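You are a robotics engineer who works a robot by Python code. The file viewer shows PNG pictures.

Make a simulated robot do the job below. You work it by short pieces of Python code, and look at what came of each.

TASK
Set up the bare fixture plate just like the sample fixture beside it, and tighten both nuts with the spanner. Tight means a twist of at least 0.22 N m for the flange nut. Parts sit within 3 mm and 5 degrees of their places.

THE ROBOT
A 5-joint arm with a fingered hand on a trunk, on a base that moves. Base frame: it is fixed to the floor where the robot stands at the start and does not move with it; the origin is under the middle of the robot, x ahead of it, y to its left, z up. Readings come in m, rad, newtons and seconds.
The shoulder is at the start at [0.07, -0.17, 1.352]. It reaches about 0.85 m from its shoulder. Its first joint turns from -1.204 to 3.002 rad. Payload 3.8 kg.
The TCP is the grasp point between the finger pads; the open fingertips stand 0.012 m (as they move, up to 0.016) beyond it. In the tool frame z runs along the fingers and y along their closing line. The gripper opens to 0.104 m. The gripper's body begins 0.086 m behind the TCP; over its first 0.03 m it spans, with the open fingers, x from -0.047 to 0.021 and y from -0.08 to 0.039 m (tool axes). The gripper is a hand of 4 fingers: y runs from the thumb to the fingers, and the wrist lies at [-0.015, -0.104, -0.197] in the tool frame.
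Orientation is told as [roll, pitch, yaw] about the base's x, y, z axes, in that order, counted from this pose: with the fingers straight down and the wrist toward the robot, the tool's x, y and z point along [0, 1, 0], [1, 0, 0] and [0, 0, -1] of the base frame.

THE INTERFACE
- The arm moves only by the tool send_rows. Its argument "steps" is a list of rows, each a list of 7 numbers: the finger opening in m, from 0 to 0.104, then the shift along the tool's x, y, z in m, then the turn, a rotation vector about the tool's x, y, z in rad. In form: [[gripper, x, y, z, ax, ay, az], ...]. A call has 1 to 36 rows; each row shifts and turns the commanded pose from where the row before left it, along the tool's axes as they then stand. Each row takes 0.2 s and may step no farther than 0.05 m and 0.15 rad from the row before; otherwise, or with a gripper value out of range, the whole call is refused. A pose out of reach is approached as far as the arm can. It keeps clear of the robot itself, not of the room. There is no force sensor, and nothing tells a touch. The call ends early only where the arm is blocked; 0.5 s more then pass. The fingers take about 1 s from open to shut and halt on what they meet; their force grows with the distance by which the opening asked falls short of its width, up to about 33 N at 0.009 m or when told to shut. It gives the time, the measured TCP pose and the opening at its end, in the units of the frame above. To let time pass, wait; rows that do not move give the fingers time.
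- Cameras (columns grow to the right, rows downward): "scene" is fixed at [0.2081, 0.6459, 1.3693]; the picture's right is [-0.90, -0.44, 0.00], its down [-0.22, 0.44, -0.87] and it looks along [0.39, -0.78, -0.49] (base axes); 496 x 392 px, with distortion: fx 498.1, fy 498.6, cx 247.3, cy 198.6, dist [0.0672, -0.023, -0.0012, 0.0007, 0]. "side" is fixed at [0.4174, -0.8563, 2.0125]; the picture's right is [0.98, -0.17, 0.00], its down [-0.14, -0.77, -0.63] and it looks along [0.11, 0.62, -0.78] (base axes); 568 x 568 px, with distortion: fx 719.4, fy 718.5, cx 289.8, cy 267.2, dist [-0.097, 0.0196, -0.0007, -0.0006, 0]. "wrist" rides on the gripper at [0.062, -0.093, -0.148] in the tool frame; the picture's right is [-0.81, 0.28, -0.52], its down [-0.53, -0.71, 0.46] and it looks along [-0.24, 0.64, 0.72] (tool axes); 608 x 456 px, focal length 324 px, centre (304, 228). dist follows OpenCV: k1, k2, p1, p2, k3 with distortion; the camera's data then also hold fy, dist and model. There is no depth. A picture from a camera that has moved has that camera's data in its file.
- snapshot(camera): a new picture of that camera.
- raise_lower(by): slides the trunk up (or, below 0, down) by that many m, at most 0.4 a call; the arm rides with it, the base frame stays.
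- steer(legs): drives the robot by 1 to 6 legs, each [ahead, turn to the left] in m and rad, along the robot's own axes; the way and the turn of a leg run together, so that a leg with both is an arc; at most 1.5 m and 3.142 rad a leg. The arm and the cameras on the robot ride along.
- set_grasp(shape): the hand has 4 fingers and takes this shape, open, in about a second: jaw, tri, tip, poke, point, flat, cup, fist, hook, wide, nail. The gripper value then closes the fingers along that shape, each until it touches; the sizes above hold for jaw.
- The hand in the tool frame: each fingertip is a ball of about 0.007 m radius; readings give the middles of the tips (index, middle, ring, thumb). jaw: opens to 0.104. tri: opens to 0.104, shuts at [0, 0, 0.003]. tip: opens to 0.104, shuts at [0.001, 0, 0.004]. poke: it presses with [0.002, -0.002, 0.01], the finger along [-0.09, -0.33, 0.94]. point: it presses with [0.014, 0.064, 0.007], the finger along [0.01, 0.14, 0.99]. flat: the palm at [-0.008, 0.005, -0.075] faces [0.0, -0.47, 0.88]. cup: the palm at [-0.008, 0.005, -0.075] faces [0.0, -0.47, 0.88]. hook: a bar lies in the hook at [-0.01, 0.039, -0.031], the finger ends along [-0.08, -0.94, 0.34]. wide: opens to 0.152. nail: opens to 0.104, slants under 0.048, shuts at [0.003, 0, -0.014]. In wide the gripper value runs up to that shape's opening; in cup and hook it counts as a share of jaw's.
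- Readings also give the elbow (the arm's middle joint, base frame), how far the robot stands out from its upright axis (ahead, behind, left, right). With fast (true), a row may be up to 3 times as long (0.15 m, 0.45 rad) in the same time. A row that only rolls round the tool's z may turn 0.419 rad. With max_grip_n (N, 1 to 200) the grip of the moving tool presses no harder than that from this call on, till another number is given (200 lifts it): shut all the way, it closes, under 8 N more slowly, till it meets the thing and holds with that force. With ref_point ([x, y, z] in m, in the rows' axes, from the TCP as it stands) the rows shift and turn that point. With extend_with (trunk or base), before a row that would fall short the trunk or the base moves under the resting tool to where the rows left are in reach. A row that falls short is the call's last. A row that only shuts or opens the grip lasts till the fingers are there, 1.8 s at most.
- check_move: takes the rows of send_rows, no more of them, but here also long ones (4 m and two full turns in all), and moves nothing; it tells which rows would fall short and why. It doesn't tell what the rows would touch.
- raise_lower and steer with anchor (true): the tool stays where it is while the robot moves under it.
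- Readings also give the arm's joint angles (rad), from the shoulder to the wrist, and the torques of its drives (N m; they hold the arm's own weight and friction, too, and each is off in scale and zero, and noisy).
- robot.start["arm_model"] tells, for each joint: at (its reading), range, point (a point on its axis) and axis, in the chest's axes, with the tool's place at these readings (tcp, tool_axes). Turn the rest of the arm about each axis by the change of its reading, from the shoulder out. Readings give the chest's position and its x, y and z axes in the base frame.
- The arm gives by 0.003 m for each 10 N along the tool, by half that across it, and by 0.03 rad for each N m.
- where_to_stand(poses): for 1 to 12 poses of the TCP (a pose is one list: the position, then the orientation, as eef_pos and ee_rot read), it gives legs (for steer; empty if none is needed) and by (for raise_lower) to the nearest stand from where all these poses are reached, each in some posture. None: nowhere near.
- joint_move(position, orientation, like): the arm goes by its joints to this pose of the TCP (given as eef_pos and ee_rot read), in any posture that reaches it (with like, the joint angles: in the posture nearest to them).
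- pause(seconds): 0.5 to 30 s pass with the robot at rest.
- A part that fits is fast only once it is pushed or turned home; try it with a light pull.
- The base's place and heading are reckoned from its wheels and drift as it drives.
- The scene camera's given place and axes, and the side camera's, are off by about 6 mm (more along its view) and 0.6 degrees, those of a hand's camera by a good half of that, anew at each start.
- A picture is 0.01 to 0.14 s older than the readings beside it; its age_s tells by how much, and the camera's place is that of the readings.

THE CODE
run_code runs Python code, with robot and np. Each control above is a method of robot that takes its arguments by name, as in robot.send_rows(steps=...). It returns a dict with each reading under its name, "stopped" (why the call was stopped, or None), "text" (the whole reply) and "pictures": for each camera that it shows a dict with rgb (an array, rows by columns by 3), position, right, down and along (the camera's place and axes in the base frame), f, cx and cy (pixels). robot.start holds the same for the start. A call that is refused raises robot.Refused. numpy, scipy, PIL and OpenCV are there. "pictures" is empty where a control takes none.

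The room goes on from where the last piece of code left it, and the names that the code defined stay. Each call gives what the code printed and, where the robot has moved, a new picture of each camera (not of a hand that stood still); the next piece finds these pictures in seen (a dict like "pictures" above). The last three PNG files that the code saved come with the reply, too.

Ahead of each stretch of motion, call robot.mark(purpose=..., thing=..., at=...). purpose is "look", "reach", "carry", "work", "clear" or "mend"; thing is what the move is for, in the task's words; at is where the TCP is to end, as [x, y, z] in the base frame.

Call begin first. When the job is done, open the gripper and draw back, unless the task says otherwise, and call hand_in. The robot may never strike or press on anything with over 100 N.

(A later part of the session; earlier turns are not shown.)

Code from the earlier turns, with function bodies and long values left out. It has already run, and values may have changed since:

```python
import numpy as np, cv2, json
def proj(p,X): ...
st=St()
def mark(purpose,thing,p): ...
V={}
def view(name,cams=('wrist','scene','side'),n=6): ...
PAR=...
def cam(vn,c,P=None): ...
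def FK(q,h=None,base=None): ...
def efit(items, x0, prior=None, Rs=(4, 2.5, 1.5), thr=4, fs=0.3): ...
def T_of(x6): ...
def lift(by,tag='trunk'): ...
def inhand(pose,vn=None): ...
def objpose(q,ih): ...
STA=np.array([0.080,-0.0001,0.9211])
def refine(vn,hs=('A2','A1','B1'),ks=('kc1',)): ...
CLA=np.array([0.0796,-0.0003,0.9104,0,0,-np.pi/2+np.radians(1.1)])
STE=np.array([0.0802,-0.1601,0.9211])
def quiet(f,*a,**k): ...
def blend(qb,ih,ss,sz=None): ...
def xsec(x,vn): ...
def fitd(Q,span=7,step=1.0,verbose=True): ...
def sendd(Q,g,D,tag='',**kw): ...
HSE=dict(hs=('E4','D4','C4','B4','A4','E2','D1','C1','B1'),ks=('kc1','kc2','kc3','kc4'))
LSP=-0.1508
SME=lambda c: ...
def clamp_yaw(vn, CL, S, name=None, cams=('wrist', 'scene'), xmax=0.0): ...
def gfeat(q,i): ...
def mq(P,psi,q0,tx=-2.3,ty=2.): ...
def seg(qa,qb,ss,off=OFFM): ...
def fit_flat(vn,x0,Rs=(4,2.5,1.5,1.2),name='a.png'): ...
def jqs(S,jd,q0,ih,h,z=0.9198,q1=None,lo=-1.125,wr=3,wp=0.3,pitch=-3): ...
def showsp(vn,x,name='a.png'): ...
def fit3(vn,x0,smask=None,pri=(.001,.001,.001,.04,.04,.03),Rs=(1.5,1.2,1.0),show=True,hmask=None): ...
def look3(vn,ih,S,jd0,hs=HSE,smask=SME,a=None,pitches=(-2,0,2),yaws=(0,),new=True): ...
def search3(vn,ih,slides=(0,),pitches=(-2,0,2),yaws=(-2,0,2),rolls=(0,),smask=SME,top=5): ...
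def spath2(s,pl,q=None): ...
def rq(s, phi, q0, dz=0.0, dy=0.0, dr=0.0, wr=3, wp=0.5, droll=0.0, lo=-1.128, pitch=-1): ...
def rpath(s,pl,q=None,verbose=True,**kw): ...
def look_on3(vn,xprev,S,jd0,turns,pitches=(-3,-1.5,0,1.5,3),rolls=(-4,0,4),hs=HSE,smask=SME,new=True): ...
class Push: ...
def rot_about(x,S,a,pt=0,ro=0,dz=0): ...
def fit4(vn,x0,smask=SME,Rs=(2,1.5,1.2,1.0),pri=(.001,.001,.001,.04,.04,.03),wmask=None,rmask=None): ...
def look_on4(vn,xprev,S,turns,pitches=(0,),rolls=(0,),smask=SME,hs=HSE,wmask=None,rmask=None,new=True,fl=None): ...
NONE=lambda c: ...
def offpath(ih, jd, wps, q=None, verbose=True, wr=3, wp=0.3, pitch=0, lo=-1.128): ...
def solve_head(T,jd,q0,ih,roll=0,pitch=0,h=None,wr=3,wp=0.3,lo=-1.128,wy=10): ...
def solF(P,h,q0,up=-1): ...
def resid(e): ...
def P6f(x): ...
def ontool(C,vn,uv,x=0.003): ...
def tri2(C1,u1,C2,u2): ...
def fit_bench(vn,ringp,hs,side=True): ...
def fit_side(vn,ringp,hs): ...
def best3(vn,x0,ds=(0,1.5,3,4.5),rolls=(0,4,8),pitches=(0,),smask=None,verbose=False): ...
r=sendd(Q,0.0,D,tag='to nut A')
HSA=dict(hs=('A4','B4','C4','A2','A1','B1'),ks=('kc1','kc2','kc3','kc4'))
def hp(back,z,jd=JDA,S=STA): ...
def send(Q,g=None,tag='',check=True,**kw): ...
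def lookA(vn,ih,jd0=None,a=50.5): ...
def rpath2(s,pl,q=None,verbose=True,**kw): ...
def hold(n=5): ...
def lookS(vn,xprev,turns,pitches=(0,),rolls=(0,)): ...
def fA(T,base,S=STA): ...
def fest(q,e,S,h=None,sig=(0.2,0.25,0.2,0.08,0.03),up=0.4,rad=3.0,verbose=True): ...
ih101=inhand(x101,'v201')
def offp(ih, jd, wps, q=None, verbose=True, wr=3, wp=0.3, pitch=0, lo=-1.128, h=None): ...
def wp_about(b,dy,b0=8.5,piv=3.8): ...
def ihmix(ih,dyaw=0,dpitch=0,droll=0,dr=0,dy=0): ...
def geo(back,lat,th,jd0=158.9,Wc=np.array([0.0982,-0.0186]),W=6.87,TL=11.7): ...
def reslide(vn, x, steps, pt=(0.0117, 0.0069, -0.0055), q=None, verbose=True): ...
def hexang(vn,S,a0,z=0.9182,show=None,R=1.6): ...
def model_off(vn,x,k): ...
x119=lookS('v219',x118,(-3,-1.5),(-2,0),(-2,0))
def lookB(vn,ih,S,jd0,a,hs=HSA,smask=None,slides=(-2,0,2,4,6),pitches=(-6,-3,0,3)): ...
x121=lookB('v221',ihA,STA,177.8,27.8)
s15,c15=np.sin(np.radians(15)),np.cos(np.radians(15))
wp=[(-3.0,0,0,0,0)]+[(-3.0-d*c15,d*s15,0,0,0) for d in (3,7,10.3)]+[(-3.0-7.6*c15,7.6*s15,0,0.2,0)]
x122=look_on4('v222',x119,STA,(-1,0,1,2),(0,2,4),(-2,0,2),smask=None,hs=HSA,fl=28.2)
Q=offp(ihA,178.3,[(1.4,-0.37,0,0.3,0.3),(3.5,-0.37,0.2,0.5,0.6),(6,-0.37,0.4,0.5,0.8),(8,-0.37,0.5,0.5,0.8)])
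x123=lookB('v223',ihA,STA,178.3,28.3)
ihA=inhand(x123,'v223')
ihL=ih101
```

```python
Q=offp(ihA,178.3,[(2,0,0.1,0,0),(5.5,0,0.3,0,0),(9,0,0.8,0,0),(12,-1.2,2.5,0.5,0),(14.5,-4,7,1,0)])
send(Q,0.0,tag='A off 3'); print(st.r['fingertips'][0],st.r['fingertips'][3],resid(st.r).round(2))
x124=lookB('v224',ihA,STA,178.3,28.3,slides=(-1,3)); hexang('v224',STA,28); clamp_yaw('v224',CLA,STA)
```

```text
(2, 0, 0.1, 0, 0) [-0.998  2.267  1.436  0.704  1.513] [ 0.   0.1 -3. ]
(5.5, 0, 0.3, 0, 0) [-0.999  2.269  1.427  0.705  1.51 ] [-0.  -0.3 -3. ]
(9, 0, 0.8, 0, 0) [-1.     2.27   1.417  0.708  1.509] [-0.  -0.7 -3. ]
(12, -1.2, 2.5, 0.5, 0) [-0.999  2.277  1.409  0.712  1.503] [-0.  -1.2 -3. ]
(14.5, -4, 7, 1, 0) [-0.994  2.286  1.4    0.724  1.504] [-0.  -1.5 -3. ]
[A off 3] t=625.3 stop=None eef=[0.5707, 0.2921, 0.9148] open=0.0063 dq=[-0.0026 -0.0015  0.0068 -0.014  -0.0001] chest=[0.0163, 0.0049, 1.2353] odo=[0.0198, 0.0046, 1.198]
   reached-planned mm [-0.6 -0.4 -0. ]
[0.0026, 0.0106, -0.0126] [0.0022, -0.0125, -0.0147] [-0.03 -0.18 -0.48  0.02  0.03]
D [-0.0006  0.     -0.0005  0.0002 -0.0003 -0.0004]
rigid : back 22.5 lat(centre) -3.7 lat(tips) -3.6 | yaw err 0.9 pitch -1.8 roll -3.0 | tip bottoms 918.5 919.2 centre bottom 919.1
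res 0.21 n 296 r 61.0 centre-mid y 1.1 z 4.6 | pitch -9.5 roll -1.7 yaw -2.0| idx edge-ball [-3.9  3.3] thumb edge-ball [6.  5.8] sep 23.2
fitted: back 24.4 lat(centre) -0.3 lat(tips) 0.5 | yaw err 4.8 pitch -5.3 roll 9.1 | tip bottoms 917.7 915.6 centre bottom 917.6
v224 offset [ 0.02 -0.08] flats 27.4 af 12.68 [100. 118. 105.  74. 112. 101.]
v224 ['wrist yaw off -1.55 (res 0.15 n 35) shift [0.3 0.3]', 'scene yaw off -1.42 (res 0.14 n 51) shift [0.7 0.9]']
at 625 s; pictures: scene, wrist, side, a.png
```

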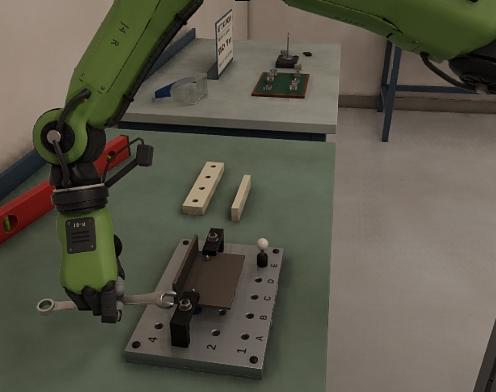

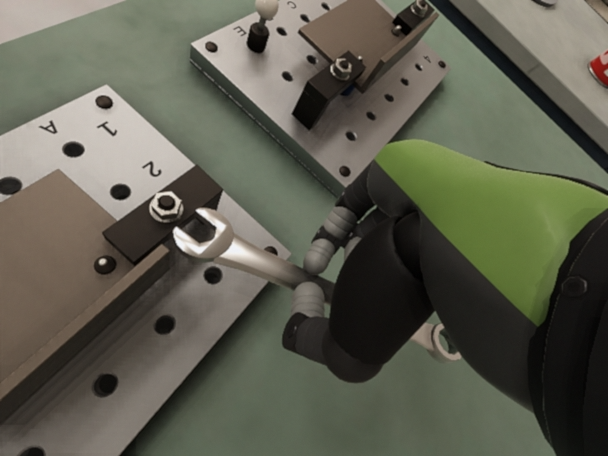

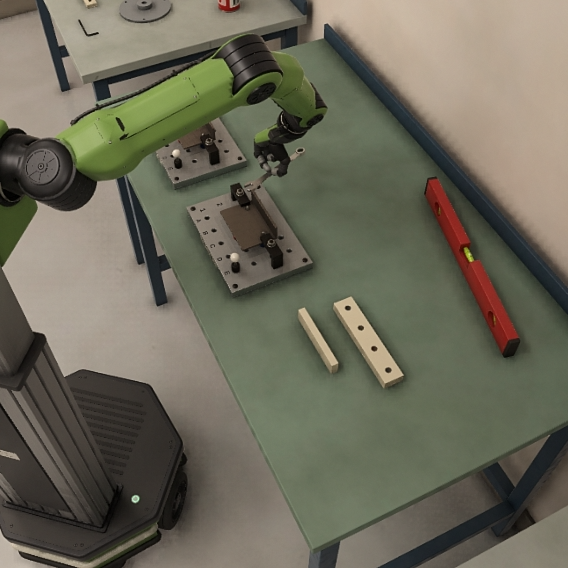

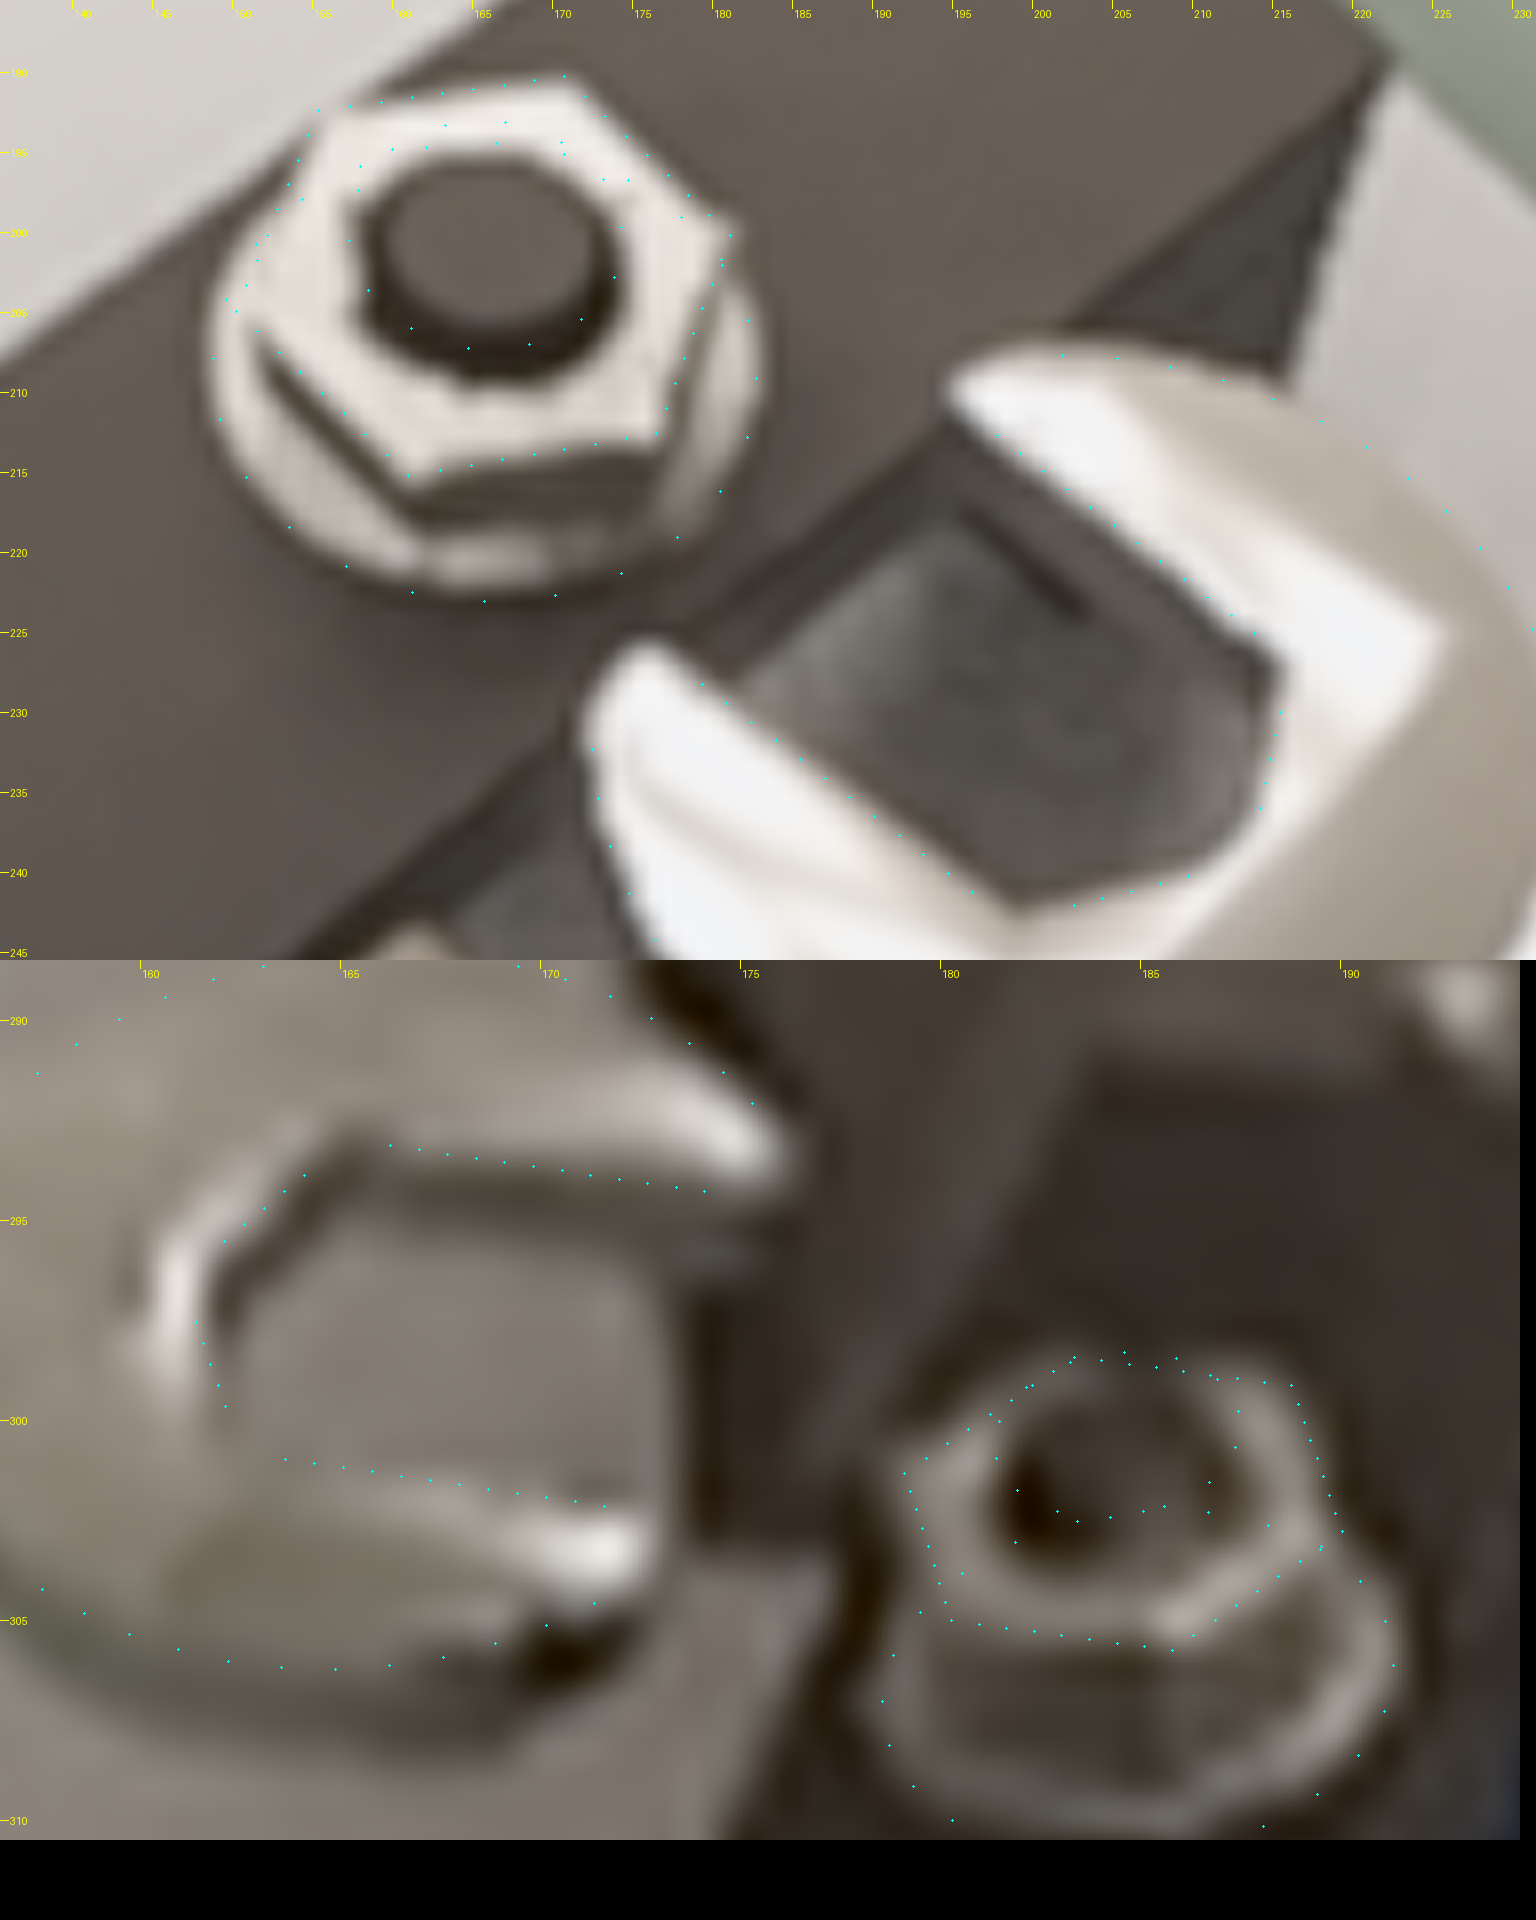

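```python
ihA=inhand(x124,'v224'); JDE=135.2; H=1.402
qe,a=solve_head(hp(25,0.945,JDE,STE),JDE,np.array([-1.03,1.5,1.45,0.25,1.42]),ihA,0,0,h=H); print(qe,a)
mark('carry','spanner to the nut at E3',FK(qe,H)[0])
lift(H-st.h)
view('v225'); quiet(refine,'v225',**HSA); print(PAR['Dv225'])
x125=quiet(search3,'v225',ihA,slides=(-1,0,1),pitches=(-6,-4.5,-3,-1.5,0,1.5),yaws=(-1,0,1,2,3,4),rolls=(0,6,12),smask=None,top=8)
x125=fit4('v225',quiet(best3,'v225',x125,ds=(-1.5,0,1.5),rolls=(-4,0,4)),smask=None,Rs=(1.5,1.2)); print(efit.res,efit.n,xsec(x125,'v225')); showsp('v225',x125)
```

```text
[-0.9912  1.4663  1.3297  0.4475  1.4634] [0.     0.2468 0.001 ]
[trunk] t=627.8 stop=None eef=[0.5711, 0.2935, 1.0807] open=0.0076 dq=[ 0.0018  0.0002  0.0034 -0.0021  0.0024] chest=[0.0165, 0.0057, 1.4004] odo=[0.0198, 0.0046, 1.198]
[-0.854, 0.086]
sync: reported-projected [-1.6  0.   1.1 -1.7 -0.2 -0.2] projected-read [ 0.6 -0.6  0.4 -1.6 -0.1  1.6]
[ 0.0006  0.0002 -0.0003  0.0007 -0.0029 -0.0021]
0.18593150618778093 300 r 61.3 centre-mid y 0.7 z 4.2 | pitch -9.1 roll -7.4 yaw -1.3| idx edge-ball [-4.6  2.2] thumb edge-ball [6.  6.1] sep 23.8
at 628 s; pictures: scene, wrist, side, a.png
```

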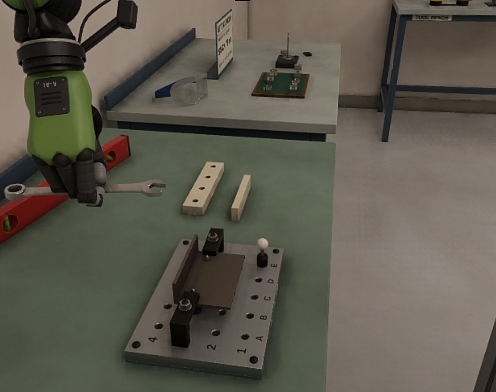

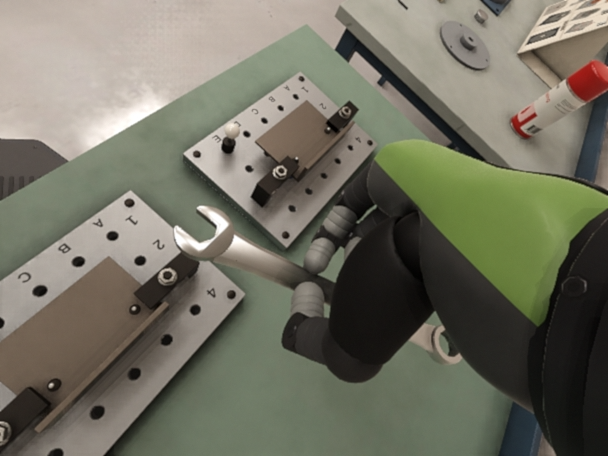

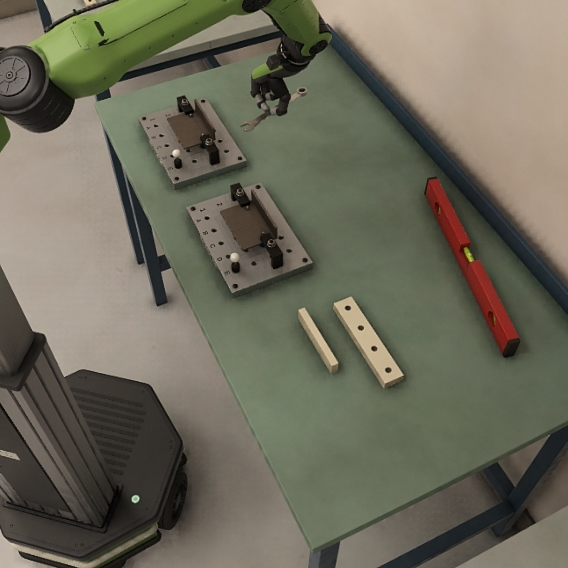

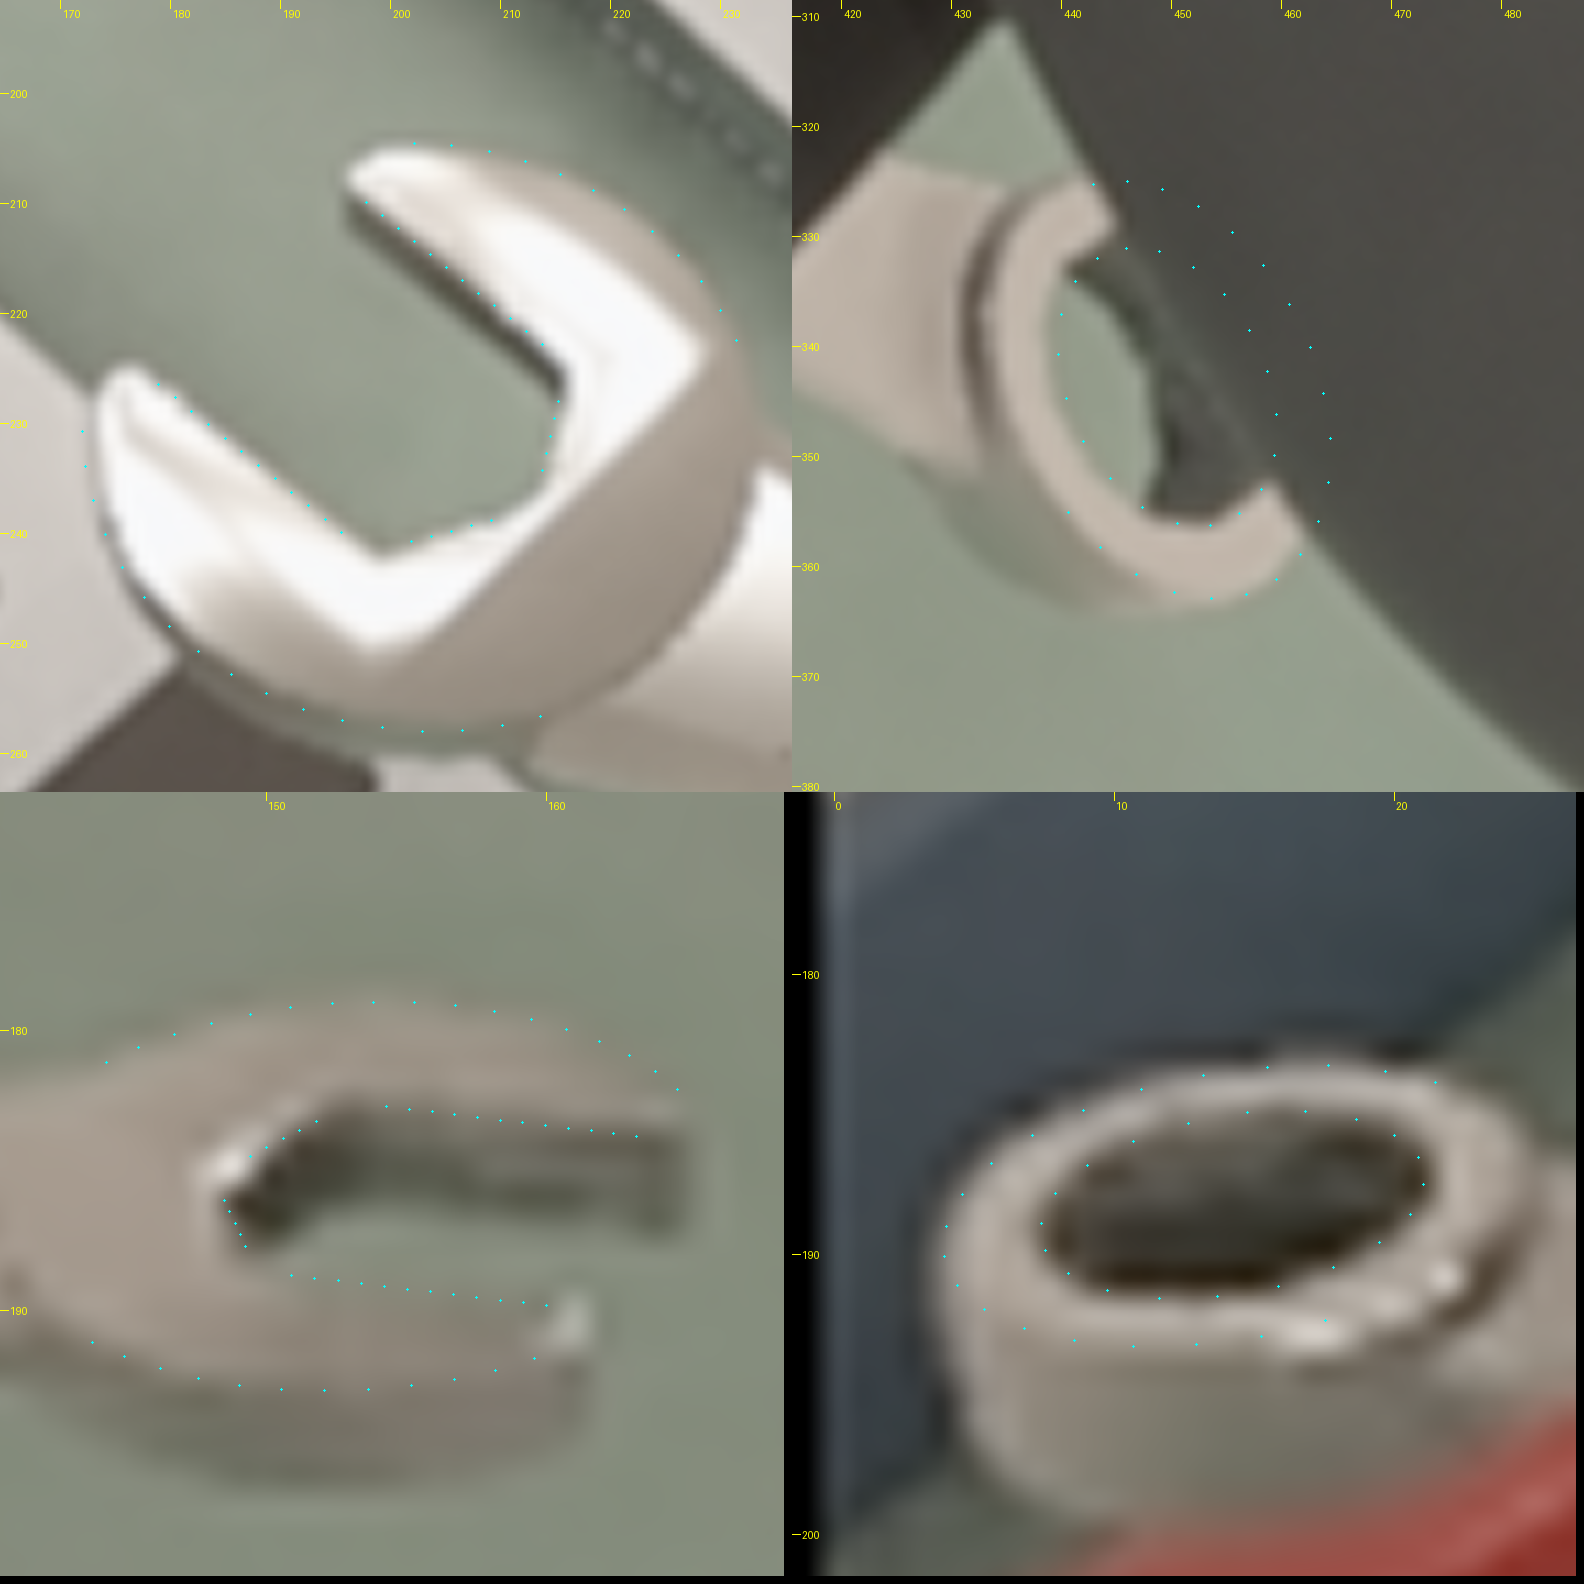

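```python
import inspect
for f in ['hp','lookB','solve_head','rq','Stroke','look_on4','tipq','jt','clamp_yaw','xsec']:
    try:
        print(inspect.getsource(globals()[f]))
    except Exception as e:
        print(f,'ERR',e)
ihA=inhand(x125,'v225')
print(objpose(st.q,ihA))
```

```text
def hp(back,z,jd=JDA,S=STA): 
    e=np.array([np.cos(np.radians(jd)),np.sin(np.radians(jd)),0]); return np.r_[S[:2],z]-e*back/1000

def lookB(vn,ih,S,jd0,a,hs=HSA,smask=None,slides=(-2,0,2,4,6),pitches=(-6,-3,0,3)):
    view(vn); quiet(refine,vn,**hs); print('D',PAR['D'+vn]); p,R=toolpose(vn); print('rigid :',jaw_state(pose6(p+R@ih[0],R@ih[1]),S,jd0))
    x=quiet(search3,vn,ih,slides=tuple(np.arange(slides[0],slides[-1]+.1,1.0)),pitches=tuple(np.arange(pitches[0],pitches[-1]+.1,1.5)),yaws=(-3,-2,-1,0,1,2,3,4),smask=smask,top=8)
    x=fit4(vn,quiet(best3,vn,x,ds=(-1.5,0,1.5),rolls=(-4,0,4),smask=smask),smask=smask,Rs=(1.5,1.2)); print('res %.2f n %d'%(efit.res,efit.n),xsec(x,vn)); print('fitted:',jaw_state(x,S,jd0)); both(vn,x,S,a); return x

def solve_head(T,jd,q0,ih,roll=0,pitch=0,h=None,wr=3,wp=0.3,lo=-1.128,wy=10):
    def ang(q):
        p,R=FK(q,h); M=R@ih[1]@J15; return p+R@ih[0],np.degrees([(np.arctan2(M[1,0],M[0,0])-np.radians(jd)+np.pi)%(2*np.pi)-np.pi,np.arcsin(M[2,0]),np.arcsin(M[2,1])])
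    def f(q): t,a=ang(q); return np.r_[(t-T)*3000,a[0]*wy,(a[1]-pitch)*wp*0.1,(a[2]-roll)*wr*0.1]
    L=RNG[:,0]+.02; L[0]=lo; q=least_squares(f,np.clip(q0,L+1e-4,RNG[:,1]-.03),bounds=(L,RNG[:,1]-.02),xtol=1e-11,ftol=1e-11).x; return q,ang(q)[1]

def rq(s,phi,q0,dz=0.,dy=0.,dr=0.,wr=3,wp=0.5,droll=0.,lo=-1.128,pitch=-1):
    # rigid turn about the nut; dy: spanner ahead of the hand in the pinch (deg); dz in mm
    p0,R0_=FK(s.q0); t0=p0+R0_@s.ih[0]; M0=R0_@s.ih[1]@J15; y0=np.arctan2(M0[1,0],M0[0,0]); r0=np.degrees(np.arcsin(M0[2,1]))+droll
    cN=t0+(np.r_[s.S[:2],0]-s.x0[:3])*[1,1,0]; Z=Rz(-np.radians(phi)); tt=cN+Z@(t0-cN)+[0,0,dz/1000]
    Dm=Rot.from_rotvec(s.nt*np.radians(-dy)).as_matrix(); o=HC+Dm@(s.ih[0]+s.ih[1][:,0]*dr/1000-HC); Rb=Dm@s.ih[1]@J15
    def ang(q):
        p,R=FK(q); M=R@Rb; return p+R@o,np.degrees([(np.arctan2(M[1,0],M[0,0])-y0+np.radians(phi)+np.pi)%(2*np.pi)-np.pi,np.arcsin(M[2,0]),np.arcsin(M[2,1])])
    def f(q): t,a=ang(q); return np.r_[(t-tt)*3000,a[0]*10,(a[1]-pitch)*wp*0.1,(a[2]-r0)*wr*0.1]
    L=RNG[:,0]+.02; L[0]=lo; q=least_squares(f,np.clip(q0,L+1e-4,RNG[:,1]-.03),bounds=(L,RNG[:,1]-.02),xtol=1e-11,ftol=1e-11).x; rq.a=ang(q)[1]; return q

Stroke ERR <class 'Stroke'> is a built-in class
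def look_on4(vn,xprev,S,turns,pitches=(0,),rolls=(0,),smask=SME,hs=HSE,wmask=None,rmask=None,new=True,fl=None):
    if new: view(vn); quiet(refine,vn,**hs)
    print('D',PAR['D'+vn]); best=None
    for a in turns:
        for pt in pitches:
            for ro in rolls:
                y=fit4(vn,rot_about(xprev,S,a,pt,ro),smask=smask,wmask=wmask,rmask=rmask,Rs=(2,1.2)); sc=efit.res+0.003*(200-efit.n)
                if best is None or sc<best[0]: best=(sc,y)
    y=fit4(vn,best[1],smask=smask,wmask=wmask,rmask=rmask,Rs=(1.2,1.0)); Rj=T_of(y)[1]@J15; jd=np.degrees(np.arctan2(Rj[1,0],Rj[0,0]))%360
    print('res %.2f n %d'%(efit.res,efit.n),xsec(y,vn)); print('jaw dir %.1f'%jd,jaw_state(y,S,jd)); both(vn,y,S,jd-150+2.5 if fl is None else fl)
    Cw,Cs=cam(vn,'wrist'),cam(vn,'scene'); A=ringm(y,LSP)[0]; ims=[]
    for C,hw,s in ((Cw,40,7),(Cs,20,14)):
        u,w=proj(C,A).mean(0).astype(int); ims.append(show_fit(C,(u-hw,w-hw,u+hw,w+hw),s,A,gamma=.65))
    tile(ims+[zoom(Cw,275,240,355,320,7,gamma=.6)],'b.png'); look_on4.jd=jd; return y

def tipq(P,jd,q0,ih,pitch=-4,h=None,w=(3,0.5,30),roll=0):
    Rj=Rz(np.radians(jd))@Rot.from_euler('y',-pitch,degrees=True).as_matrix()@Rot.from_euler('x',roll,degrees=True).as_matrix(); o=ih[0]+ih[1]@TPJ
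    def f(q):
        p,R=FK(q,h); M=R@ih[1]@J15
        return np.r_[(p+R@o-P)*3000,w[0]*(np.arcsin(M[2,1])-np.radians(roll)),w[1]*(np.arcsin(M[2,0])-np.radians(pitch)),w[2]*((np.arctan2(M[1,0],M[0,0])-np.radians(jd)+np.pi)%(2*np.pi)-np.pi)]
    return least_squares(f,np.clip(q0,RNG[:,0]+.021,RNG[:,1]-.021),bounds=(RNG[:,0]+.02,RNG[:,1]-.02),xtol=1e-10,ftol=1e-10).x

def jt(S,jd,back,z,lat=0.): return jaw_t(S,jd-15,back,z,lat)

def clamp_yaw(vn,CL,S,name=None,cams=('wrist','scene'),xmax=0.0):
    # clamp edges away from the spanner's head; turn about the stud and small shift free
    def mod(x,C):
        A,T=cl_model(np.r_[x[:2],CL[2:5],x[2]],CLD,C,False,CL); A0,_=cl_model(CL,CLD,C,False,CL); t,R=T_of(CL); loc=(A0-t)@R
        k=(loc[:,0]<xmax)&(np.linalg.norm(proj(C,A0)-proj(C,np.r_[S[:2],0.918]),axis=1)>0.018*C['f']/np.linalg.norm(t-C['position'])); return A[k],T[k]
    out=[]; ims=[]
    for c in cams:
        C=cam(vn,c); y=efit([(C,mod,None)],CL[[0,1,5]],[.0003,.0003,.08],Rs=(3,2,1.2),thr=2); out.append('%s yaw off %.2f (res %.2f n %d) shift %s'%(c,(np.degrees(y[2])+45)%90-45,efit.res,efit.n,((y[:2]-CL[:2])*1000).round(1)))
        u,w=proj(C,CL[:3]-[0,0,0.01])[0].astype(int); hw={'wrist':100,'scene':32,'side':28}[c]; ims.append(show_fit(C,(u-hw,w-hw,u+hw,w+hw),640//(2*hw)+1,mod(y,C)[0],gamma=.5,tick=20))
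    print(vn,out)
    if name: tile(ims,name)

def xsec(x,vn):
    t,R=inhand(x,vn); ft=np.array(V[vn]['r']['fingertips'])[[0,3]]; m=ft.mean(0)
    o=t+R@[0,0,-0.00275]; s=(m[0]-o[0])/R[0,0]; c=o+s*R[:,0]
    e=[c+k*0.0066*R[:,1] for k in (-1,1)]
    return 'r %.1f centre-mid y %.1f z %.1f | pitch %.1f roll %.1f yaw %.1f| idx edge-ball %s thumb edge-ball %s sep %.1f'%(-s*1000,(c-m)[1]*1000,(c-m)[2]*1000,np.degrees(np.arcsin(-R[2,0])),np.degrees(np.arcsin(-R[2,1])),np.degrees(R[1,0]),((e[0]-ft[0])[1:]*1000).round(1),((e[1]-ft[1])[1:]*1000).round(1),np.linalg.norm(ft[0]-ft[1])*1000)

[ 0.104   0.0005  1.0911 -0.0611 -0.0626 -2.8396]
at 628 s; pictures: none, as the robot has not moved
```

```python
qE,a=solve_head(hp(24,0.940,JDE,STE),JDE,np.array([-1.03,1.5,1.45,0.25,1.42]),ihA,roll=-1); print(qE.round(3),a.round(1))
n=10; t=np.arange(1,n+1)/n; ss=t*t*(3-2*t)*0.5+t*0.5; sz=ss**1.5
Q=blend(qE,ihA,ss,sz)
for q in Q:
    x=objpose(q,ihA); t_,R_=T_of(x); ring=t_+R_@[LSP,0,0]; print(q.round(2),(x[:3]*1000).round(0),np.degrees(x[3:]).round(1),'ring',(ring*1000).round(0),'tcp',(FK(q)[0]*1000).round(0))
D=fitd(Q); print(D)
for bk,z in ((19,0.9175),(15.5,0.915),(1,0.912)):
    q,a=solve_head(hp(bk,z,JDE,STE),JDE,qE,ihA,roll=-2.5); print(bk,q.round(3),a.round(1))
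```

```text
[-1.061  1.556  1.372  0.368  1.518] [-0.  -1.3 -1. ]
[-0.99  2.22  1.4   0.73  1.5 ] [ 104.  -11. 1089.] [  -2.    -1.9 -165.4] ring [ 249.   27. 1092.] tcp [ 165.    3. 1078.]
[-0.98  2.15  1.4   0.74  1.5 ] [ 103.  -26. 1082.] [  -0.2    0.1 -169. ] ring [ 251.    2. 1082.] tcp [ 165.  -16. 1070.]
[-0.98  2.06  1.38  0.74  1.5 ] [ 102.  -45. 1071.] [   1.5    1.9 -173.4] ring [ 252.  -28. 1067.] tcp [ 164.  -39. 1057.]
[-0.99  1.97  1.37  0.74  1.51] [ 101.  -66. 1056.] [   2.8    3.2 -178.4] ring [ 252.  -62. 1048.] tcp [ 163.  -65. 1040.]
[-1.01  1.89  1.35  0.71  1.51] [ 101.  -88. 1038.] [  3.5   3.8 176.2] ring [ 251.  -98. 1027.] tcp [ 162.  -93. 1021.]
[-1.03  1.81  1.34  0.67  1.51] [ 100. -110. 1017.] [  3.5   3.7 170.5] ring [ 248. -135. 1006.] tcp [ 160. -121. 1000.]
[-1.05  1.74  1.34  0.6   1.52] [  99. -131.  995.] [  2.9   2.7 164.9] ring [ 244. -170.  986.] tcp [ 158. -148.  978.]
[-1.06  1.67  1.35  0.52  1.52] [  98. -150.  973.] [  1.8   1.3 159.4] ring [ 239. -203.  968.] tcp [ 156. -173.  959.]
[-1.06  1.61  1.36  0.44  1.52] [  98. -166.  954.] [  0.7  -0.3 154.4] ring [ 234. -231.  954.] tcp [ 153. -194.  942.]
[-1.06  1.56  1.37  0.37  1.52] [  97. -177.  940.] [ -0.2  -1.6 150.2] ring [ 228. -252.  944.] tcp [ 151. -209.  929.]
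0 [-0.99  2.22  1.4   0.73  1.5 ] -6.0 6.0
1 [-0.98  2.15  1.4   0.74  1.5 ] -5.0 5.0
2 [-0.98  2.06  1.38  0.74  1.5 ] -4.0 6.0
3 [-0.99  1.97  1.37  0.74  1.51] -4.0 5.0
4 [-1.01  1.89  1.35  0.71  1.51] -3.5 5.5
5 [-1.03  1.81  1.34  0.67  1.51] -2.0 5.0
6 [-1.05  1.74  1.34  0.6   1.52] -2.5 4.5
7 [-1.06  1.67  1.35  0.52  1.52] -2.0 4.0
8 [-1.06  1.61  1.36  0.44  1.52] -1.0 5.0
9 [-1.06  1.56  1.37  0.37  1.52] -2.0 4.0
[0.  0.  1.  0.5 1.  1.5 1.  1.  2.  1. ]
19 [-1.055  1.533  1.484  0.141  1.427] [-0.  -8.7 -2.5]
15.5 [-1.056  1.533  1.509  0.103  1.42 ] [-0.  -9.7 -2.6]
1 [-1.057  1.534  1.571  0.028  1.413] [ -0.  -10.5  -2.6]
at 628 s; pictures: scene, wrist, side
```

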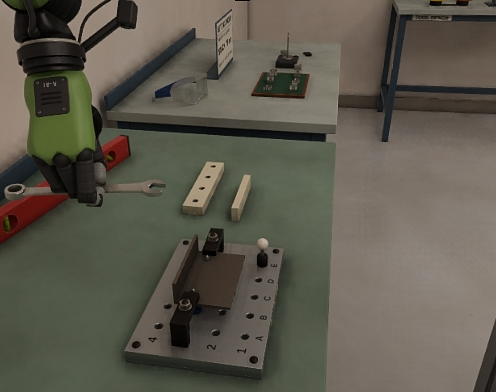

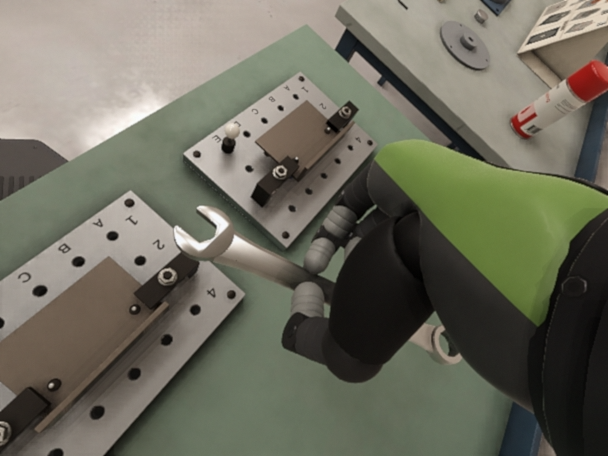

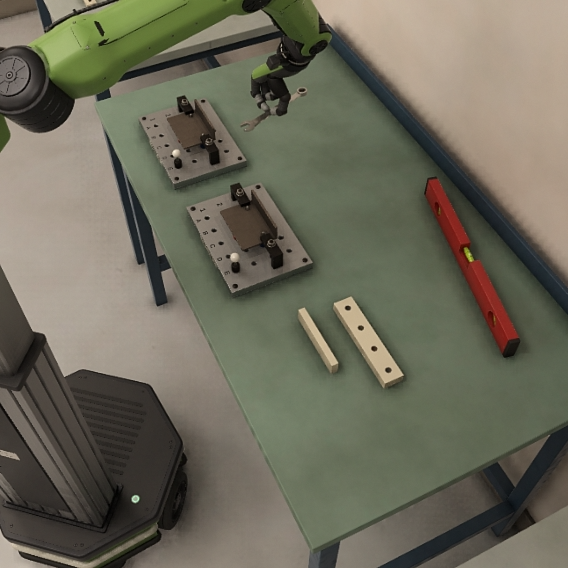

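```python
for nm,ih in (('now',ihA),('yaw+2',ihmix(ihA,dyaw=2)),('yaw-2',ihmix(ihA,dyaw=-2)),('roll-6',ihmix(ihA,droll=6)),('roll+6',ihmix(ihA,droll=-6))):
  print(nm, 'inhand pitch %.1f roll %.1f yaw %.1f'%(np.degrees(np.arcsin(-ih[1][2,0])),np.degrees(np.arcsin(-ih[1][2,1])),np.degrees(ih[1][1,0])))
  for h in (1.38,1.39,1.40,1.41,1.42):
    out=[]; q=qE
    for bk,z,jd in ((19,0.9175,JDE),(15.5,0.916,JDE),(1,0.914,JDE),(1,0.914,127),(1,0.914,120),(1,0.914,115)):
        q,a=solve_head(hp(bk,z,jd,STE),jd,q,ih,roll=-2.5,h=h); out.append('%5.1f/%4.1f(%.2f)'%(a[1],a[2],q[0]))
    print('  ',h,' '.join(out))
```

```text
now inhand pitch -9.1 roll -7.4 yaw -1.3
   1.38  -0.9/-2.5(-1.04)  -1.1/-2.5(-1.04)  -0.6/-2.5(-1.04)   4.3/-2.5(-1.01)   9.5/-2.4(-0.97)  14.0/-2.3(-0.93)
   1.39  -4.5/-2.5(-1.05)  -4.7/-2.5(-1.05)  -4.5/-2.5(-1.05)   0.4/-2.5(-1.02)   5.4/-2.4(-0.99)   9.8/-2.4(-0.95)
   1.4  -8.6/-2.5(-1.05)  -9.0/-2.5(-1.06)  -9.2/-2.6(-1.06)  -4.4/-2.5(-1.04)   0.6/-2.5(-1.01)   4.9/-2.4(-0.98)
   1.41 -13.8/-2.6(-1.06) -14.6/-2.6(-1.06) -15.8/-2.7(-1.06) -10.8/-2.6(-1.05)  -5.7/-2.6(-1.03)  -1.3/-2.5(-1.01)
   1.42 -22.3/-3.0(-1.05) -24.0/-3.6(-1.04) -24.6/-5.3(-0.99) -19.5/-5.0(-1.02) -14.9/-4.4(-1.03) -11.3/-3.7(-1.03)
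yaw+2 inhand pitch -9.1 roll -7.4 yaw 0.6
   1.38  -1.7/-2.5(-1.04)  -1.9/-2.5(-1.04)  -1.4/-2.5(-1.04)   3.5/-2.5(-1.01)   8.6/-2.4(-0.97)  13.1/-2.4(-0.94)
   1.39  -5.2/-2.5(-1.05)  -5.5/-2.5(-1.05)  -5.2/-2.5(-1.05)  -0.4/-2.5(-1.02)   4.6/-2.5(-0.99)   8.9/-2.4(-0.96)
   1.4  -9.2/-2.5(-1.06)  -9.7/-2.5(-1.06)  -9.8/-2.6(-1.06)  -5.1/-2.5(-1.04)  -0.1/-2.5(-1.01)   4.1/-2.4(-0.98)
   1.41 -14.3/-2.6(-1.06) -15.1/-2.6(-1.07) -16.2/-2.6(-1.07) -11.3/-2.6(-1.06)  -6.3/-2.6(-1.03)  -2.0/-2.5(-1.01)
   1.42 -22.6/-2.9(-1.06) -24.5/-3.5(-1.05) -25.2/-5.3(-1.00) -20.3/-4.9(-1.03) -15.9/-4.2(-1.04) -12.2/-3.5(-1.04)
yaw-2 inhand pitch -9.1 roll -7.4 yaw -3.3
   1.38  -0.2/-2.5(-1.04)  -0.3/-2.5(-1.04)   0.1/-2.5(-1.04)   5.1/-2.5(-1.01)  10.3/-2.4(-0.97)  14.8/-2.3(-0.93)
   1.39  -3.7/-2.5(-1.04)  -4.0/-2.5(-1.05)  -3.8/-2.5(-1.05)   1.1/-2.5(-1.02)   6.2/-2.4(-0.99)  10.6/-2.4(-0.95)
   1.4  -7.9/-2.5(-1.05)  -8.4/-2.5(-1.05)  -8.6/-2.6(-1.05)  -3.7/-2.5(-1.03)   1.3/-2.5(-1.01)   5.7/-2.4(-0.98)
   1.41 -13.2/-2.6(-1.06) -14.0/-2.6(-1.06) -15.4/-2.7(-1.06) -10.3/-2.6(-1.05)  -5.2/-2.6(-1.03)  -0.8/-2.5(-1.01)
   1.42 -22.0/-3.1(-1.04) -23.4/-3.8(-1.02) -24.1/-5.3(-0.98) -18.7/-5.1(-1.01) -14.0/-4.5(-1.02) -10.3/-3.9(-1.03)
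roll-6 inhand pitch -8.9 roll -1.4 yaw -2.3
   1.38   0.7/-2.5(-0.95)   0.6/-2.5(-0.95)   1.3/-2.5(-0.95)   7.6/-2.4(-0.91)  14.2/-2.3(-0.87)  19.9/-2.2(-0.82)
   1.39  -2.5/-2.5(-0.96)  -2.7/-2.5(-0.96)  -2.2/-2.5(-0.96)   4.0/-2.5(-0.92)  10.6/-2.4(-0.88)  16.2/-2.3(-0.84)
   1.4  -6.1/-2.5(-0.96)  -6.4/-2.5(-0.96)  -6.2/-2.5(-0.96)   0.1/-2.5(-0.93)   6.6/-2.4(-0.89)  12.3/-2.3(-0.85)
   1.41 -10.2/-2.6(-0.96) -10.6/-2.6(-0.96) -10.8/-2.6(-0.96)  -4.4/-2.6(-0.94)   2.2/-2.5(-0.90)   7.9/-2.4(-0.87)
   1.42 -15.1/-2.7(-0.95) -15.7/-2.7(-0.95) -16.5/-2.8(-0.95) -10.0/-2.7(-0.94)  -3.2/-2.6(-0.91)   2.8/-2.4(-0.88)
roll+6 inhand pitch -9.2 roll -13.4 yaw -0.4
   1.38  -1.7/-2.6(-1.13)  -1.9/-2.6(-1.13)  -1.6/-2.5(-1.13)   2.1/-2.5(-1.10)   5.9/-2.5(-1.07)   9.2/-2.4(-1.04)
   1.39  -5.1/-3.4(-1.13)  -5.4/-3.4(-1.13)  -5.3/-3.4(-1.13)  -1.9/-2.5(-1.12)   1.7/-2.5(-1.10)   4.7/-2.5(-1.07)
   1.4  -9.1/-4.1(-1.13)  -9.6/-4.2(-1.13)  -9.9/-4.2(-1.13)  -6.4/-3.5(-1.13)  -3.4/-2.5(-1.13)  -0.6/-2.5(-1.11)
   1.41 -14.4/-4.9(-1.13) -15.2/-5.0(-1.13) -16.9/-5.2(-1.13) -12.6/-5.1(-1.13)  -9.1/-4.6(-1.13)  -6.8/-3.9(-1.13)
   1.42 -25.6/-7.0(-1.09) -25.5/-8.6(-1.05) -25.7/-10.5(-0.99) -19.8/-10.5(-1.02) -15.5/-9.9(-1.05) -12.5/-9.2(-1.06)
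at 628 s; pictures: none, as the robot has not moved
```

```python
mark('carry','spanner to the flange nut at E3',FK(qE)[0])
r=sendd(Q,0.0,D,'carry to E')
print(r['fingertips'][0],r['fingertips'][3],r['opening'])
x126=lookB('v226',ihA,STE,JDE,45.2,hs=HSE,smask=SME)
```

```text
[carry to E] t=630.1 stop=None eef=[0.6089, 0.1599, 1.0008] open=0.0076 dq=[ 0.0333  0.2486 -0.0245  0.2927 -0.0075] chest=[0.0165, 0.0047, 1.4032] odo=[0.0198, 0.0046, 1.198]
time: 630.1
eef_pos: [0.6089, 0.1599, 1.0008]
ee_rot: [0.229, 0.086, 1.694]
opening: 0.0076
shape: nail
fingertips: [[0.0032, 0.0112, -0.0125], [-0.0094, -0.0026, -0.0569], [-0.0248, -0.0052, -0.0637], [0.0022, -0.0125, -0.0147]]
joint angles: [-1.028, 1.805, 0.0, 1.347, 0.0, 0.661, 1.511]
joint torques: [7.1, 8.64, -0.01, -1.97, 0.09, 0.37, 0.09]
elbow: [0.5359, -0.0378, 1.4187]
out of reach, approached as far as the arm can: row 7 (row 7: the arm can't take that pose from this posture; short by 0.033 m and 0.105 rad)
joints allow a turn about the tool's z of: [0.0, 0.0]
trunk travel left (down, up): [-0.854, 0.086]
robot x, y, heading: [0.0198, 0.0046, 1.198]
stands out: [0.426, 0.272, 0.309, 0.645]
chest position: [0.0165, 0.0047, 1.4032]
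chest axes: [[0.3643, 0.9313, -0.0002], [-0.9313, 0.3643, 0.0002], [0.0003, 0.0001, 1.0]]
   reached-planned mm [ 8.9 87.8 72.2] trunk 1.4032 dq [ 0.033  0.249 -0.025  0.293 -0.007]
sync: reported-projected [ 1.3 -0.7 -1.7  1.4  0.3  0.5] projected-read [-1.5  0.3 -0.4  3.4  2.4  2.3]
Traceback (most recent call last):
  File "code450", line 2, in <module>
    r=sendd(Q,0.0,D,'carry to E')
  File "code280", line 7, in sendd
    if r['stopped'] or 'out of reach' in r['text']: raise RuntimeError('fell short: '+r['text'][:300])
                                                    ^^^^^^^^^^^^^^^^^^^^^^^^^^^^^^^^^^^^^^^^^^^^^^^^^^
RuntimeError: fell short: time: 630.1
eef_pos: [0.6089, 0.1599, 1.0008]
ee_rot: [0.229, 0.086, 1.694]
opening: 0.0076
shape: nail
fingertips: [[0.0032, 0.0112, -0.0125], [-0.0094, -0.0026, -0.0569], [-0.0248, -0.0052, -0.0637], [0.0022, -0.0125, -0.0147]]
joint angles: [-1.028, 1.805, 0.0, 1.347, 0.0, 0.661, 1.511]
joint tor
at 630 s; pictures: scene, wrist, side
```

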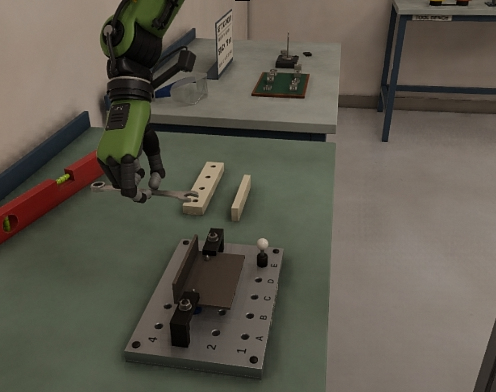

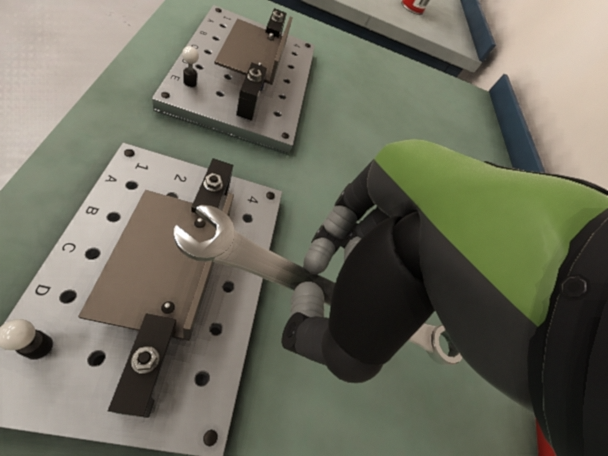

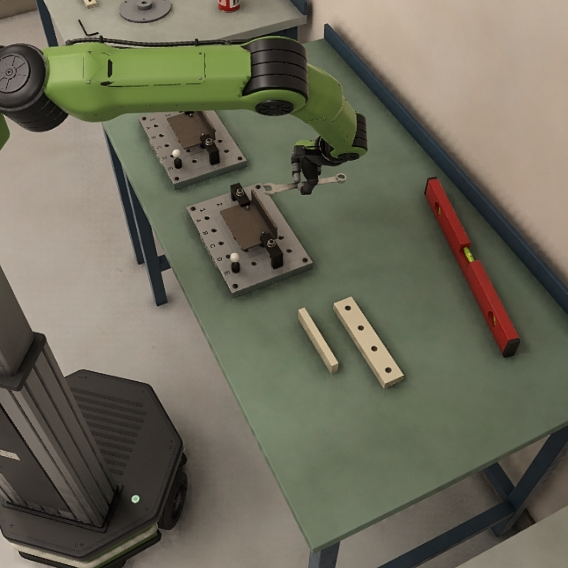

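```python
print(st.q,st.h,objpose(st.q,ihA))
```

```text
[-1.0301  1.8038  1.3457  0.6663  1.5094] 1.4032 [ 0.0983 -0.1118  1.0181  0.0616  0.0647  2.9773]
at 630 s; pictures: none, as the robot has not moved
```

```python
mark('carry','spanner to the flange nut at E3',FK(qE)[0])
lift(-0.011)
qE,a=solve_head(hp(24,0.938,JDE,STE),JDE,np.array([-1.03,1.5,1.45,0.25,1.42]),ihA,roll=-1.5); print(qE.round(3),a.round(1))
n=8; t=np.arange(1,n+1)/n; ss=t*t*(3-2*t)*0.3+t*0.7; sz=ss**1.3
Q=blend(qE,ihA,ss,sz)
for q in Q:
    x=objpose(q,ihA); t_,R_=T_of(x); ring=t_+R_@[LSP,0,0]; print(q.round(2),(x[:3]*1000).round(0),np.degrees(x[3:]).round(1),'ring',(ring*1000).round(0),'tcp',(FK(q)[0]*1000).round(0))
D=fitd(Q); print(D)
```

```text
[trunk] t=631.0 stop=None eef=[0.6062, 0.1592, 0.9899] open=0.0076 dq=[ 0.0021  0.0012  0.0033 -0.0063  0.0016] chest=[0.0152, 0.005, 1.3925] odo=[0.0198, 0.0046, 1.198]
[-0.843, 0.097]
sync: reported-projected [ 1.  -0.5 -1.3  1.1  0.2  0.4] projected-read [-0.7 -1.4  1.1  3.9  2.5  2.2]
[-1.049  1.544  1.347  0.423  1.524] [ 0.   0.8 -1.5]
[-1.03  1.78  1.33  0.67  1.51] [  99. -118. 1005.] [  4.1   4.  168.9] ring [ 247. -147.  993.] tcp [ 159. -131.  988.]
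[-1.03  1.75  1.33  0.66  1.52] [  99. -126.  999.] [  4.3   3.9 166.8] ring [ 245. -160.  986.] tcp [ 158. -141.  981.]
[-1.03  1.71  1.32  0.64  1.52] [  99. -135.  990.] [  4.3   3.6 164.2] ring [ 243. -176.  978.] tcp [ 158. -152.  973.]
[-1.04  1.68  1.32  0.61  1.52] [  98. -144.  980.] [  4.    3.  161.5] ring [ 241. -192.  969.] tcp [ 156. -165.  963.]
[-1.04  1.64  1.33  0.56  1.52] [  98. -154.  969.] [  3.5   2.2 158.5] ring [ 238. -209.  960.] tcp [ 155. -177.  953.]
[-1.05  1.61  1.33  0.52  1.52] [  98. -163.  958.] [  2.9   1.3 155.6] ring [ 235. -225.  951.] tcp [ 154. -189.  943.]
[-1.05  1.57  1.34  0.47  1.52] [  97. -170.  947.] [  2.2   0.4 152.7] ring [ 231. -240.  944.] tcp [ 152. -200.  933.]
[-1.05  1.54  1.35  0.42  1.52] [  97. -177.  938.] [  1.6  -0.5 150.2] ring [ 228. -252.  937.] tcp [ 151. -209.  925.]
0 [-1.03  1.78  1.33  0.67  1.51] -4.0 4.0
1 [-1.03  1.75  1.33  0.66  1.52] -4.0 4.0
2 [-1.03  1.71  1.32  0.64  1.52] -4.0 4.0
3 [-1.04  1.68  1.32  0.61  1.52] -3.0 4.0
4 [-1.04  1.64  1.33  0.56  1.52] -2.5 3.5
5 [-1.05  1.61  1.33  0.52  1.52] -2.5 3.5
6 [-1.05  1.57  1.34  0.47  1.52] -3.5 3.5
7 [-1.05  1.54  1.35  0.42  1.52] -3.0 3.0
[0.  0.  0.  0.5 0.5 0.5 0.  0. ]
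at 631 s; pictures: scene, wrist, side
```

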